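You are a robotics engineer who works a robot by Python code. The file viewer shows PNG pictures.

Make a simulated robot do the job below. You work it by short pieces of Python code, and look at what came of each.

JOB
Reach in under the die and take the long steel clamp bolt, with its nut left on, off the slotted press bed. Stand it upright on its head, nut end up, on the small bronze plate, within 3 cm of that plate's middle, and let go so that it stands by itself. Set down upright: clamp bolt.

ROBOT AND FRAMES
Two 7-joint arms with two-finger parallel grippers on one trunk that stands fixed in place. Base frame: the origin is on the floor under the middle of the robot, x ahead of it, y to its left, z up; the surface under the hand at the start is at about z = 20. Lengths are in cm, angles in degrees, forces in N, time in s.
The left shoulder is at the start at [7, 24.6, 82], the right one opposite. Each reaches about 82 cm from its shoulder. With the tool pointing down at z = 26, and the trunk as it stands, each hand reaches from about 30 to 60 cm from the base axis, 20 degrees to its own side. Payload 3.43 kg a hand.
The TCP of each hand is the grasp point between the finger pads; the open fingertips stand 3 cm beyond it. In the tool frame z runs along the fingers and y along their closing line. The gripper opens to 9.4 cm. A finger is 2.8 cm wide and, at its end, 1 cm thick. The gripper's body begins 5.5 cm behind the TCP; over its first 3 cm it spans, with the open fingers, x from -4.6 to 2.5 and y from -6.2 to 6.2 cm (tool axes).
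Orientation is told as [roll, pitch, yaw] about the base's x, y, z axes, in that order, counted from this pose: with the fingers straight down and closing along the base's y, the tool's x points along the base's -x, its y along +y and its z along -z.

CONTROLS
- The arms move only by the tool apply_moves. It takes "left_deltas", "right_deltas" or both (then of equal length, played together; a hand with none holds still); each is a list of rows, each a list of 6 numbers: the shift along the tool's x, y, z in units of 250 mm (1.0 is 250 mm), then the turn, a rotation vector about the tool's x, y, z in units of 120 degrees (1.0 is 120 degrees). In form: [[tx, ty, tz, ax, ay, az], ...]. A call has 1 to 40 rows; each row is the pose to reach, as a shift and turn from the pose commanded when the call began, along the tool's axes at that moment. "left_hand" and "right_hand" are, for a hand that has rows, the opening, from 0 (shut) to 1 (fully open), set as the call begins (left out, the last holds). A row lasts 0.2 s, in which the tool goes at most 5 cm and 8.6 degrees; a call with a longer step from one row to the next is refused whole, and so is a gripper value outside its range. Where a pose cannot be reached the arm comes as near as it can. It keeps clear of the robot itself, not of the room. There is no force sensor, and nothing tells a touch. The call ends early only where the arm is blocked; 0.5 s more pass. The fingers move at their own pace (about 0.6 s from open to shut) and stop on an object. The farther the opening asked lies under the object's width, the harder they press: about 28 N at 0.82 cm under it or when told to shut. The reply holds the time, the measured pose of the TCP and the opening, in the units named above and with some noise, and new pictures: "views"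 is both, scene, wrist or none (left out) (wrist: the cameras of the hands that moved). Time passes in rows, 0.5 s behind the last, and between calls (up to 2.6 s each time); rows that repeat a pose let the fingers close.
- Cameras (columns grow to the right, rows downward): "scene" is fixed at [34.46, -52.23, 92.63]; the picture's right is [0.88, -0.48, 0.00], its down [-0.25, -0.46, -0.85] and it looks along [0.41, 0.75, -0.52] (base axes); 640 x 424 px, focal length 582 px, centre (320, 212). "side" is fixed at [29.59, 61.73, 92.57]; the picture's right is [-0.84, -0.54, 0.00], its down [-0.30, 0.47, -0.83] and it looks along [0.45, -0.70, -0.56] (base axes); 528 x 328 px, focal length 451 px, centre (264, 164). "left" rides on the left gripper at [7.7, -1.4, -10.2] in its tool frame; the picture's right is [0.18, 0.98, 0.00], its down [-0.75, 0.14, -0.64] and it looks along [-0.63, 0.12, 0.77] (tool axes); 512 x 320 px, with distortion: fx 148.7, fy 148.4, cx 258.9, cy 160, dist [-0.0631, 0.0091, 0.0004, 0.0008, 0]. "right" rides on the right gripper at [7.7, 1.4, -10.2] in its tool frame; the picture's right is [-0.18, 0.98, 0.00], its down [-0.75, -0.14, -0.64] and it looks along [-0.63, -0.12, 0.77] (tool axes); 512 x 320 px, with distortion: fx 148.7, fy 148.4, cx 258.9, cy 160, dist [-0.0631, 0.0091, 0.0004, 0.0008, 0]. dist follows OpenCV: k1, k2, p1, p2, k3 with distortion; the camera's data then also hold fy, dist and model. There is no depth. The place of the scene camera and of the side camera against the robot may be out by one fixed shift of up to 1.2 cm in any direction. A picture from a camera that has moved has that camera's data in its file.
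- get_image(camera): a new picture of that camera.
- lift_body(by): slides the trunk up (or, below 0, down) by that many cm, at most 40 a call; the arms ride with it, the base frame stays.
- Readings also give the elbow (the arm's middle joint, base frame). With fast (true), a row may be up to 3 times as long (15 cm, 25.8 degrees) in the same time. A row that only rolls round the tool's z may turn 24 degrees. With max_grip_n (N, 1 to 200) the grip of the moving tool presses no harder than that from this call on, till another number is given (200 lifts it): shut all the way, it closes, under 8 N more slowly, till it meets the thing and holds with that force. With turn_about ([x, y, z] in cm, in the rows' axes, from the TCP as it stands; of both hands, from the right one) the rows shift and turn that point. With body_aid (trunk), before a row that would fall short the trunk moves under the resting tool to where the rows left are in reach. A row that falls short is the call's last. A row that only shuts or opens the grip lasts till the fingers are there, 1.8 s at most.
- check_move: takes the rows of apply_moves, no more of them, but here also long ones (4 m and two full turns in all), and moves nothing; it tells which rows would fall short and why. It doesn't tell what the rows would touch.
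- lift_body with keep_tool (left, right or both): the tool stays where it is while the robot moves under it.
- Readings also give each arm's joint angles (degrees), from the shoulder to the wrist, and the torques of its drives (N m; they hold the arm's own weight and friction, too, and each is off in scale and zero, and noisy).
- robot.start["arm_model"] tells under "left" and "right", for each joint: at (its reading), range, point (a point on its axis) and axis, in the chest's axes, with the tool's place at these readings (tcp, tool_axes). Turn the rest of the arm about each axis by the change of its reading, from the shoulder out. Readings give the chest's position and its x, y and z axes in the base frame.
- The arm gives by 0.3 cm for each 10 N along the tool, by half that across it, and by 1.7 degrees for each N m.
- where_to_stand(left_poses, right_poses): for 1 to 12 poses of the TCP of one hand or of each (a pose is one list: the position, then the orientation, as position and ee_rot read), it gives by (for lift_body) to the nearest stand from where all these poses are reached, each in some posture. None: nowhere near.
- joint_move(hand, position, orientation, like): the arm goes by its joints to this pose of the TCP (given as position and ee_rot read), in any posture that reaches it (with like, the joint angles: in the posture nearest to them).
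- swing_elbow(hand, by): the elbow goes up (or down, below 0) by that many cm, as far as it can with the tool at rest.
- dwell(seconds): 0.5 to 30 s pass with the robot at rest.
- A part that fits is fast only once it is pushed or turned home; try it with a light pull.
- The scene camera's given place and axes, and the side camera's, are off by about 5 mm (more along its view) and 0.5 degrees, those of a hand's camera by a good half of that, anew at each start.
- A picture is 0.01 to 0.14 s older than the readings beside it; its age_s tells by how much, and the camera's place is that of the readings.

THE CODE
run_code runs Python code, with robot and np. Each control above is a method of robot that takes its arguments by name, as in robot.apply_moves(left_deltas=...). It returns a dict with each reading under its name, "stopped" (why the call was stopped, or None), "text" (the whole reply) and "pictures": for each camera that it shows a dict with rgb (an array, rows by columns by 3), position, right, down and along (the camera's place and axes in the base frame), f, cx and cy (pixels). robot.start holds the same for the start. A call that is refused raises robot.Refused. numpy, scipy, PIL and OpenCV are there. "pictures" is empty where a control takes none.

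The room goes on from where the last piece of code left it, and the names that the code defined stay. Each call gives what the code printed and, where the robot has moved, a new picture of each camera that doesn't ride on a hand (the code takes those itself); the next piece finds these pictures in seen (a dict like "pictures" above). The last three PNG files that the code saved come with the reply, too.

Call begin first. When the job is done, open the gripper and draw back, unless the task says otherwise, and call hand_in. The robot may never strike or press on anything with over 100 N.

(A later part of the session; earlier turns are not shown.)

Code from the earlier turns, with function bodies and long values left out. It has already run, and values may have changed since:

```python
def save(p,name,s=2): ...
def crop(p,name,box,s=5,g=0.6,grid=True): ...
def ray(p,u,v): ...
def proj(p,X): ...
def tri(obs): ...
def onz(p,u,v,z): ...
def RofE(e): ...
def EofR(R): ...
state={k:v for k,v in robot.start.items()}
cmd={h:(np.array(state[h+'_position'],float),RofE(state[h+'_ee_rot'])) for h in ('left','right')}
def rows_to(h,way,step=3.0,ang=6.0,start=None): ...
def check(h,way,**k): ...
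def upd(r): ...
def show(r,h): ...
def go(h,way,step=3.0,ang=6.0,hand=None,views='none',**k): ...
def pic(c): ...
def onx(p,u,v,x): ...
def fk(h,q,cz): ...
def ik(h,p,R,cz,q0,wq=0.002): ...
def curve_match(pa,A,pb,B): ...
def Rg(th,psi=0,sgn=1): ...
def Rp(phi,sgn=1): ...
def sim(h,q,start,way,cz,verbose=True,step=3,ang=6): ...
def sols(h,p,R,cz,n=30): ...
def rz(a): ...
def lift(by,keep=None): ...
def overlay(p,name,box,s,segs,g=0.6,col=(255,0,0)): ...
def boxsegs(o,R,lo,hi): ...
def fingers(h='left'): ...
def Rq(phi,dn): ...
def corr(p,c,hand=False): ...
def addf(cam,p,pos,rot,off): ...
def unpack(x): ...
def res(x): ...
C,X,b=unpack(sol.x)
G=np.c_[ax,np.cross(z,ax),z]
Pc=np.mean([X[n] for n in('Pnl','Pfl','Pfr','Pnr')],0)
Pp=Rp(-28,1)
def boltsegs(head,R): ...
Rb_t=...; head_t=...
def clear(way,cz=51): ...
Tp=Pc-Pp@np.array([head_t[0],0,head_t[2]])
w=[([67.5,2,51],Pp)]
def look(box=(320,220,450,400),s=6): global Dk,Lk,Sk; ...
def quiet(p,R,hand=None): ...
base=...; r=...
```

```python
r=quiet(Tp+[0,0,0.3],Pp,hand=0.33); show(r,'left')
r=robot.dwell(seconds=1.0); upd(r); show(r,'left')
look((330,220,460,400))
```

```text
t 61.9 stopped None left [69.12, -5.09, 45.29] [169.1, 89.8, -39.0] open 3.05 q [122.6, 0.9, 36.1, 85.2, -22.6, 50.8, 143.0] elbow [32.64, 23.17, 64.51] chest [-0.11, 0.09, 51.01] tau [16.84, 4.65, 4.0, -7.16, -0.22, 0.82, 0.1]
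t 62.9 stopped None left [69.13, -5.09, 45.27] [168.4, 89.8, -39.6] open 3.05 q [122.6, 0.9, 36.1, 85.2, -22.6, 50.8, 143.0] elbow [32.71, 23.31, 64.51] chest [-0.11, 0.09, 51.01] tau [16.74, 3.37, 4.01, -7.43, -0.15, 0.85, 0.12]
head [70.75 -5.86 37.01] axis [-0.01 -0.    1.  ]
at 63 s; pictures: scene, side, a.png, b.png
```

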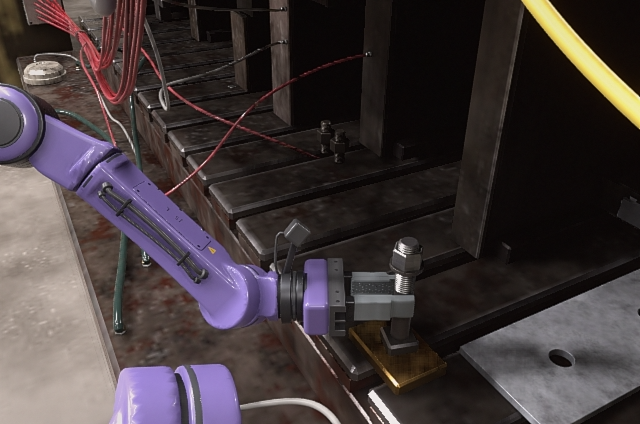

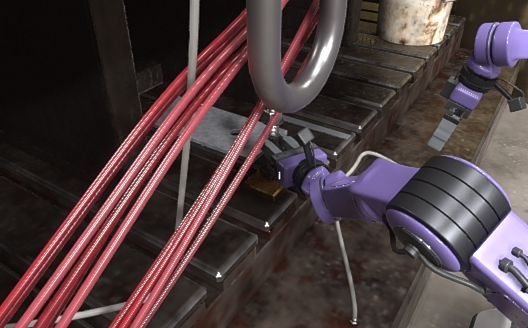

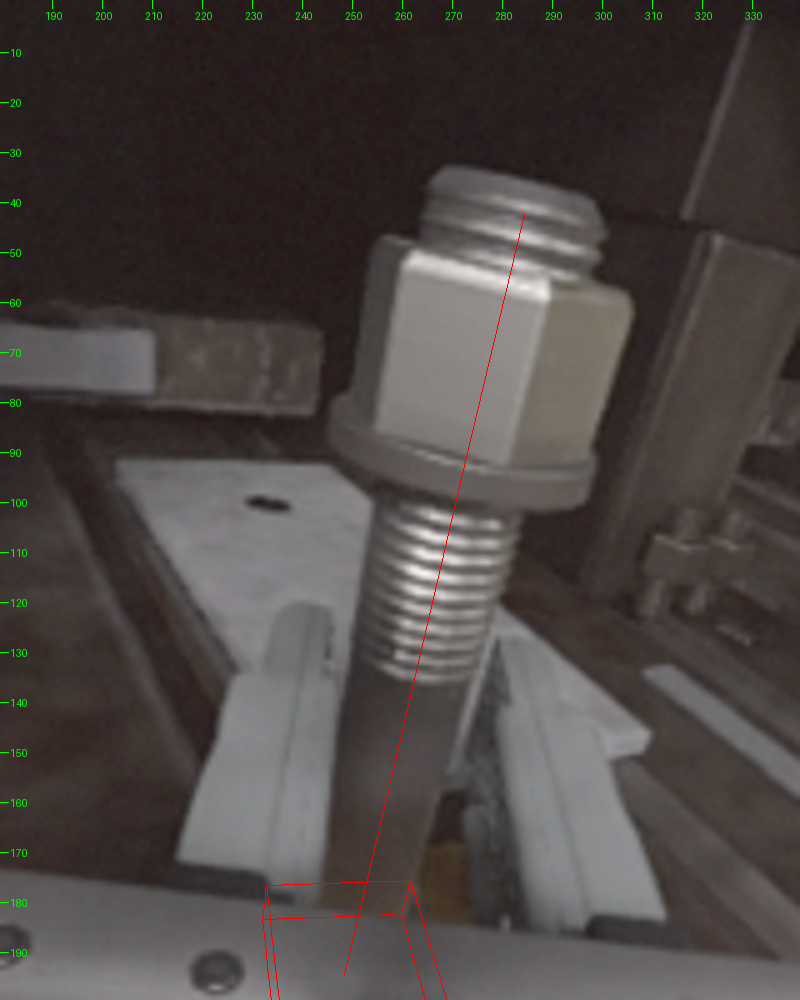

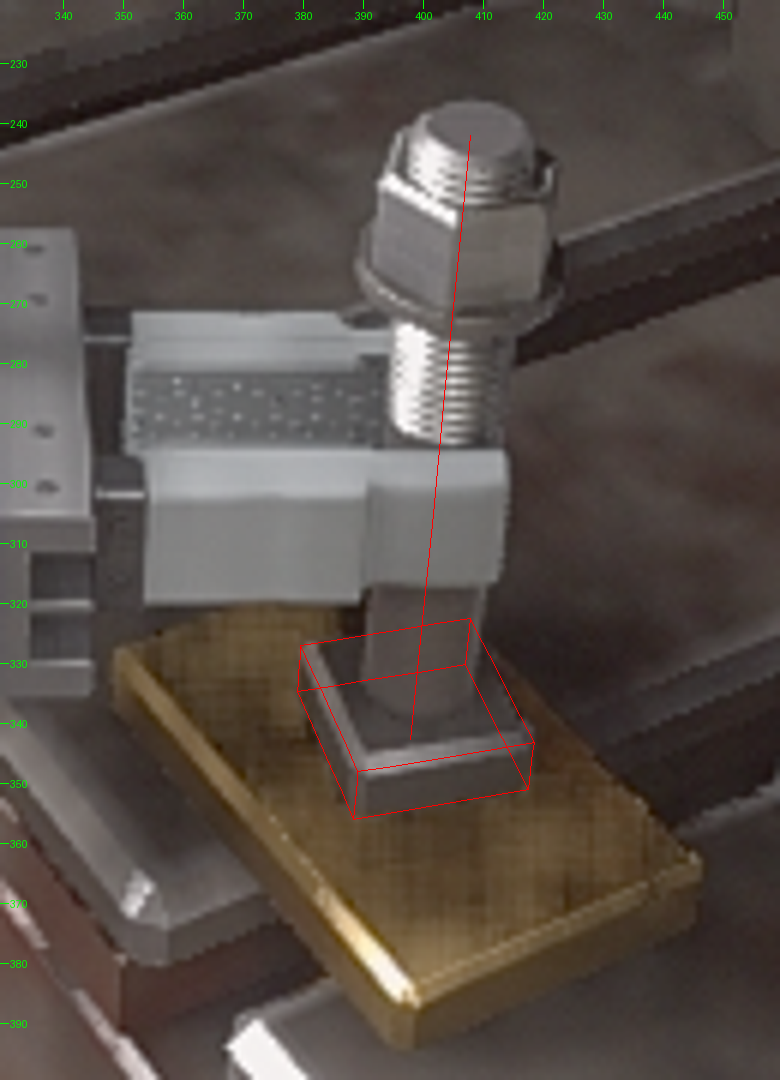

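```python
p0=cmd['left'][0]
go('left',[(p0,Pp)]*3,hand=1.0)
go('left',[(p0-7*Pp[:,2],Pp)],step=1.2)
w=[(np.array([46,6,49.]),Pp)]
r=check('left',w,step=2)
sim('left',state['left_joint angles'],cmd['left'],w,51)
if 'short' not in r['text']: go('left',w,step=2)
robot.dwell(seconds=3)
Lf=corr(pic('left'),C['L']); Sf=corr(pic('scene'),C['S']); Df=corr(pic('side'),C['D'])
vs=[(Pc,Pc+[0,0,16.5])]
overlay(Sf,'a.png',(330,220,460,400),6,vs)
overlay(Df,'b.png',(220,85,330,215),8,vs)
overlay(Lf,'c.png',(0,0,512,320),2.5,vs)
```

```text
t 64.1 stopped None left [69.0, -4.93, 45.37] [170.8, 89.8, -37.2] open 9.4 q [122.4, 0.9, 36.1, 85.1, -22.7, 50.7, 143.1] elbow [32.8, 23.34, 64.8] chest [-0.11, 0.09, 51.01] tau [17.13, 4.56, 4.44, -6.99, -0.29, 0.78, 0.09]
t 65.9 stopped None left [62.89, -1.63, 45.32] [172.4, 89.7, -35.6] open 9.4 q [131.1, 6.3, 33.8, 104.3, -25.7, 61.6, 140.1] elbow [30.42, 26.17, 68.39] chest [-0.11, 0.09, 51.04] tau [15.48, 4.49, 4.4, -6.0, -0.29, 0.88, 0.07]
left hand would fall short: row 10 (row 10: joint 4 at its end (1 is at the shoulder); short by 1.0 cm and 0.0 degrees; the last pose is in reach with the trunk moved by 5.0 cm; with body_aid the robot looks for a place from which the rows are in reach)
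[46.  6. 49.] err 0.95 dq 7 q [157.  17.  28. 144. -28.  77. 136.] elb [20. 32. 76.] wr [30. 15. 49.]
at 69 s; pictures: scene, side, a.png, b.png, c.png
```

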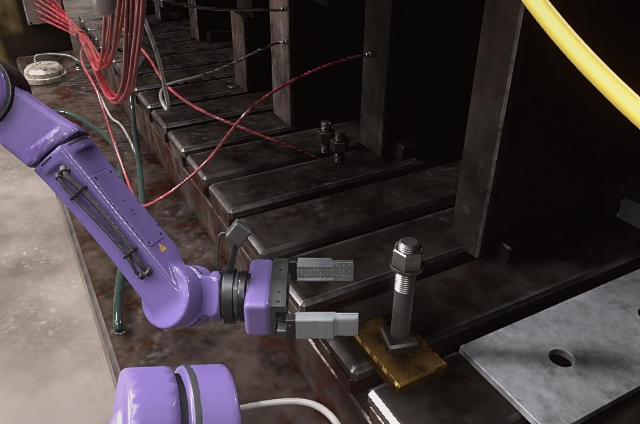

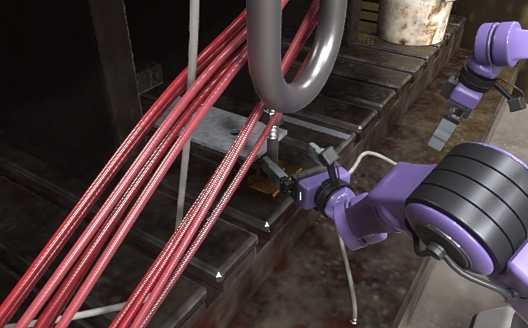

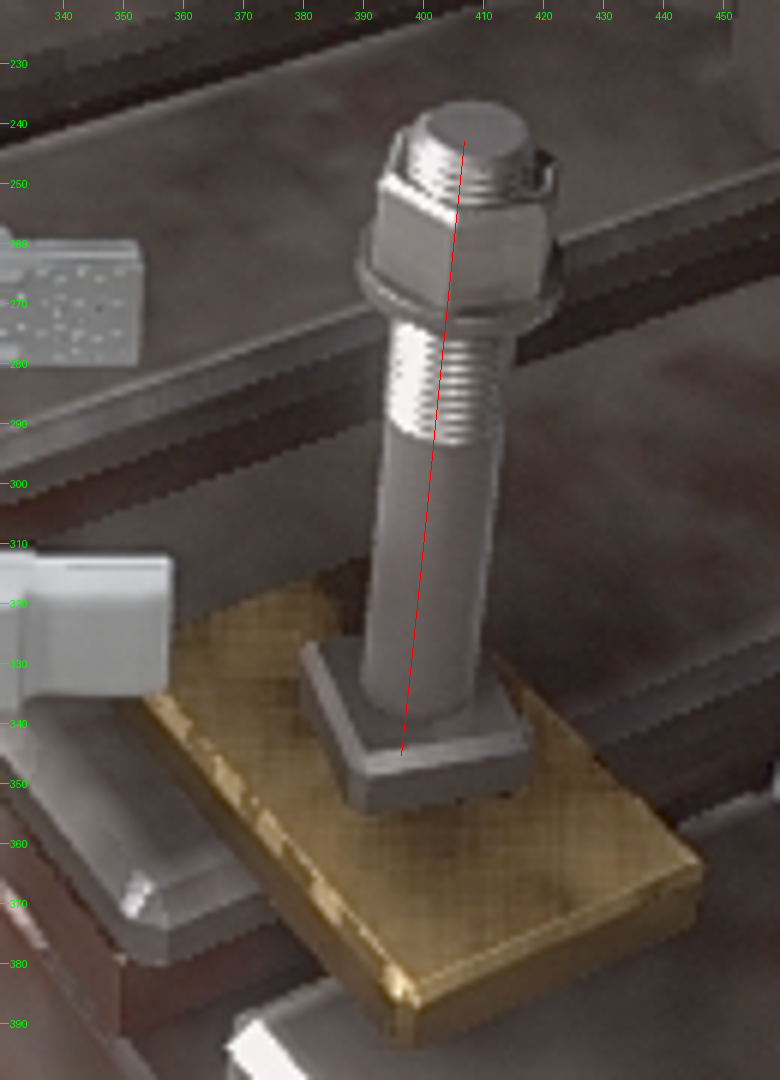

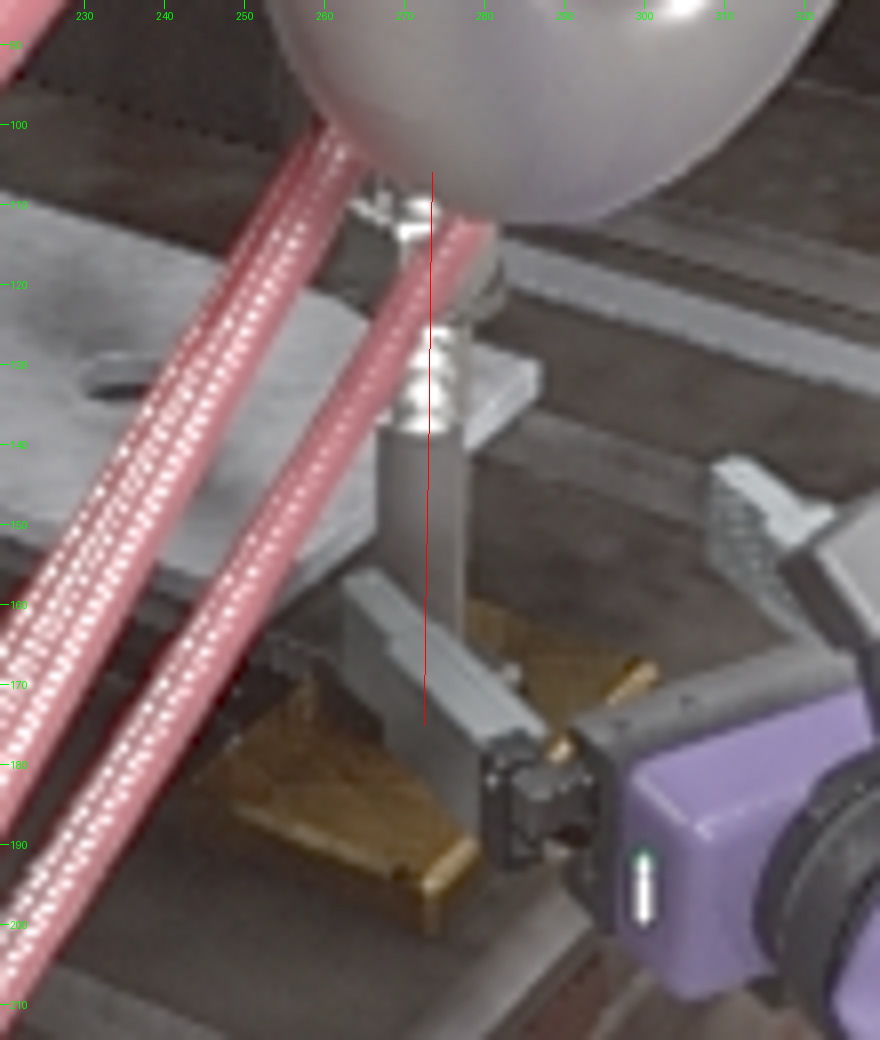

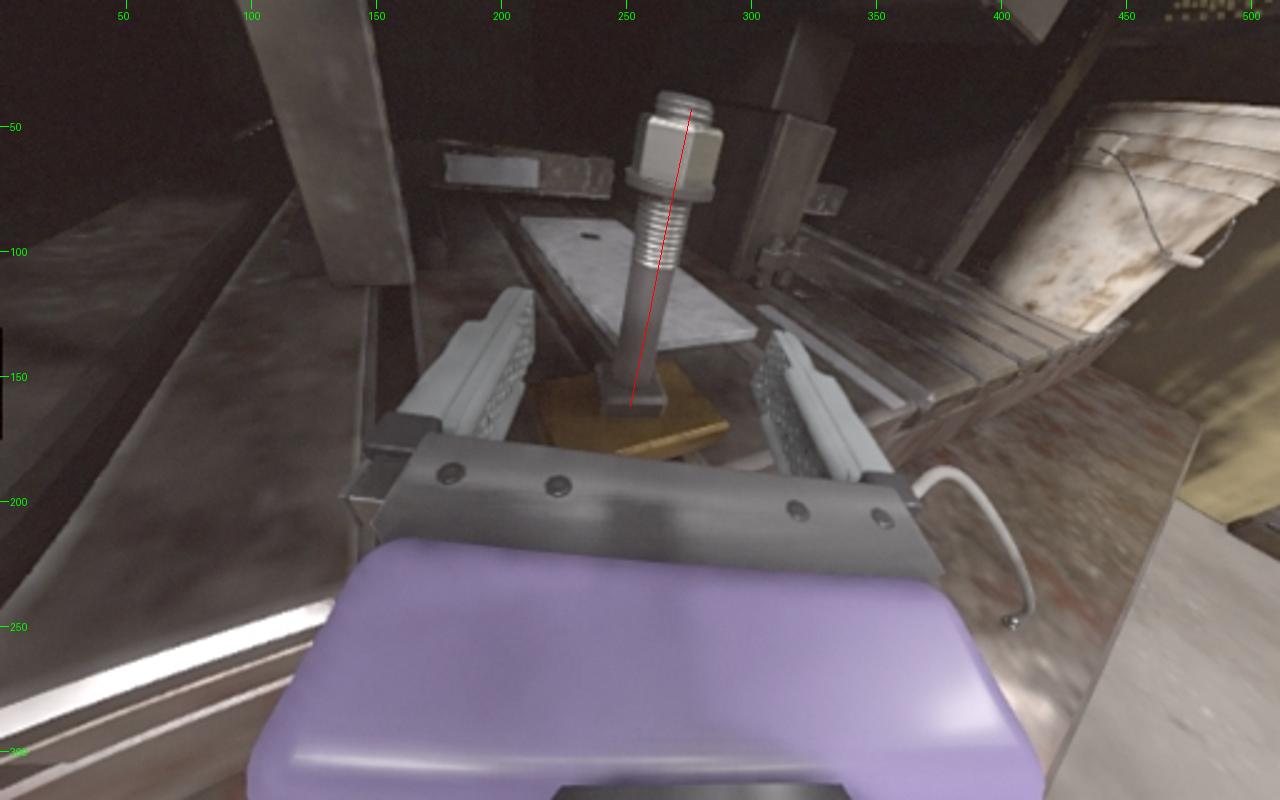

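```python
w=[(np.array([49,4,48.]),Pp)]
r=check('left',w,step=2)
if 'short' not in r['text']: go('left',w,step=2)
robot.dwell(seconds=3)
Lf=corr(pic('left'),C['L']); Sf=corr(pic('scene'),C['S']); Df=corr(pic('side'),C['D'])
top=onz(Sf,408,241.7,Pc[2]+16.7); print('top',top,'offset',np.linalg.norm(top[:2]-Pc[:2]))
overlay(Sf,'a.png',(330,220,460,400),6,vs)
overlay(Df,'b.png',(220,85,330,215),8,vs)
```

```text
every row is in reach
t 71.1 stopped None left [49.15, 4.19, 48.1] [173.4, 89.9, -34.7] open 9.4 q [151.6, 15.9, 30.1, 138.5, -28.1, 76.6, 134.6] elbow [22.74, 31.12, 74.64] chest [-0.12, 0.09, 50.97] tau [10.11, 2.88, 3.42, -4.87, -0.22, 0.63, 0.12]
top [70.59 -5.98 53.41] offset 0.1159040138193132
at 74 s; pictures: scene, side, a.png, b.png
```

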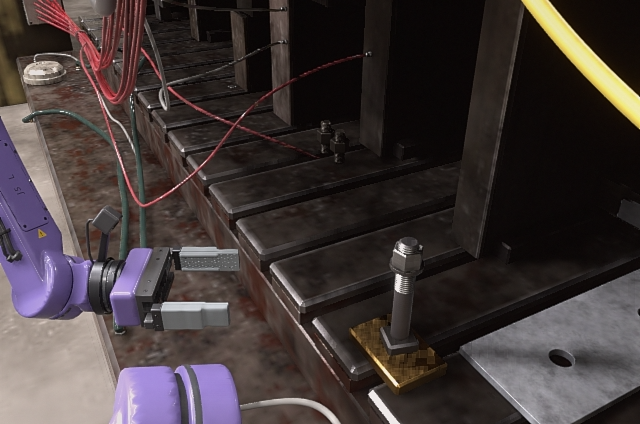

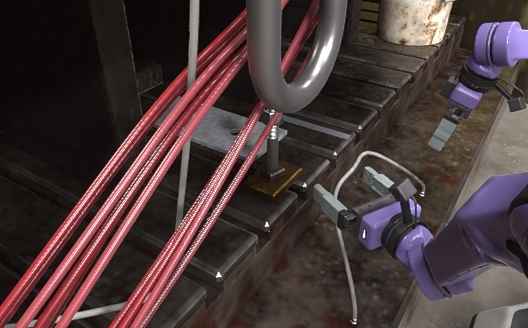

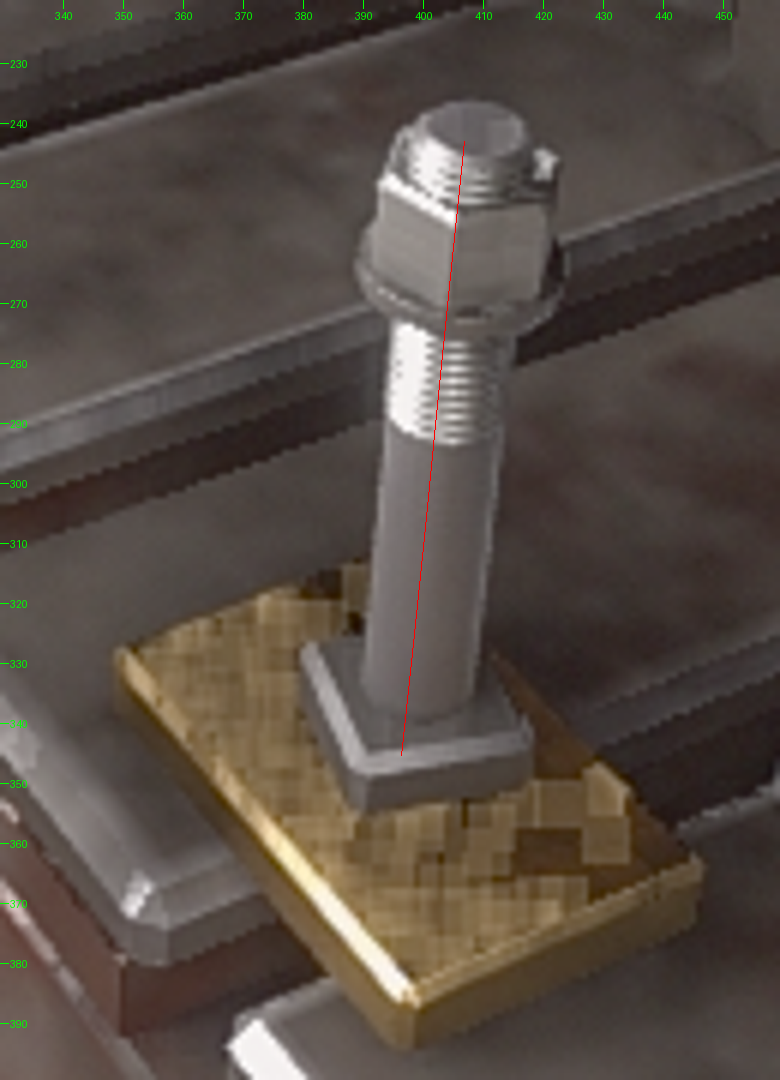

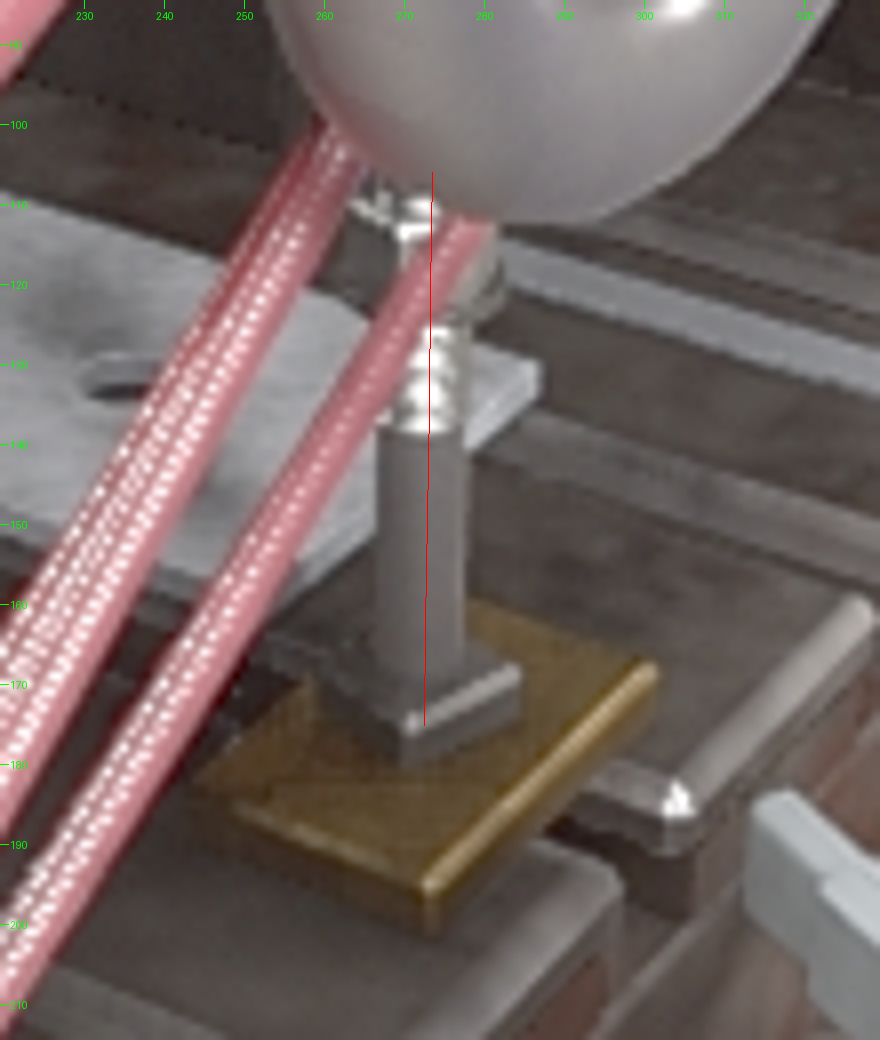

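Request:
hand_in()

```text
Handed in.
```

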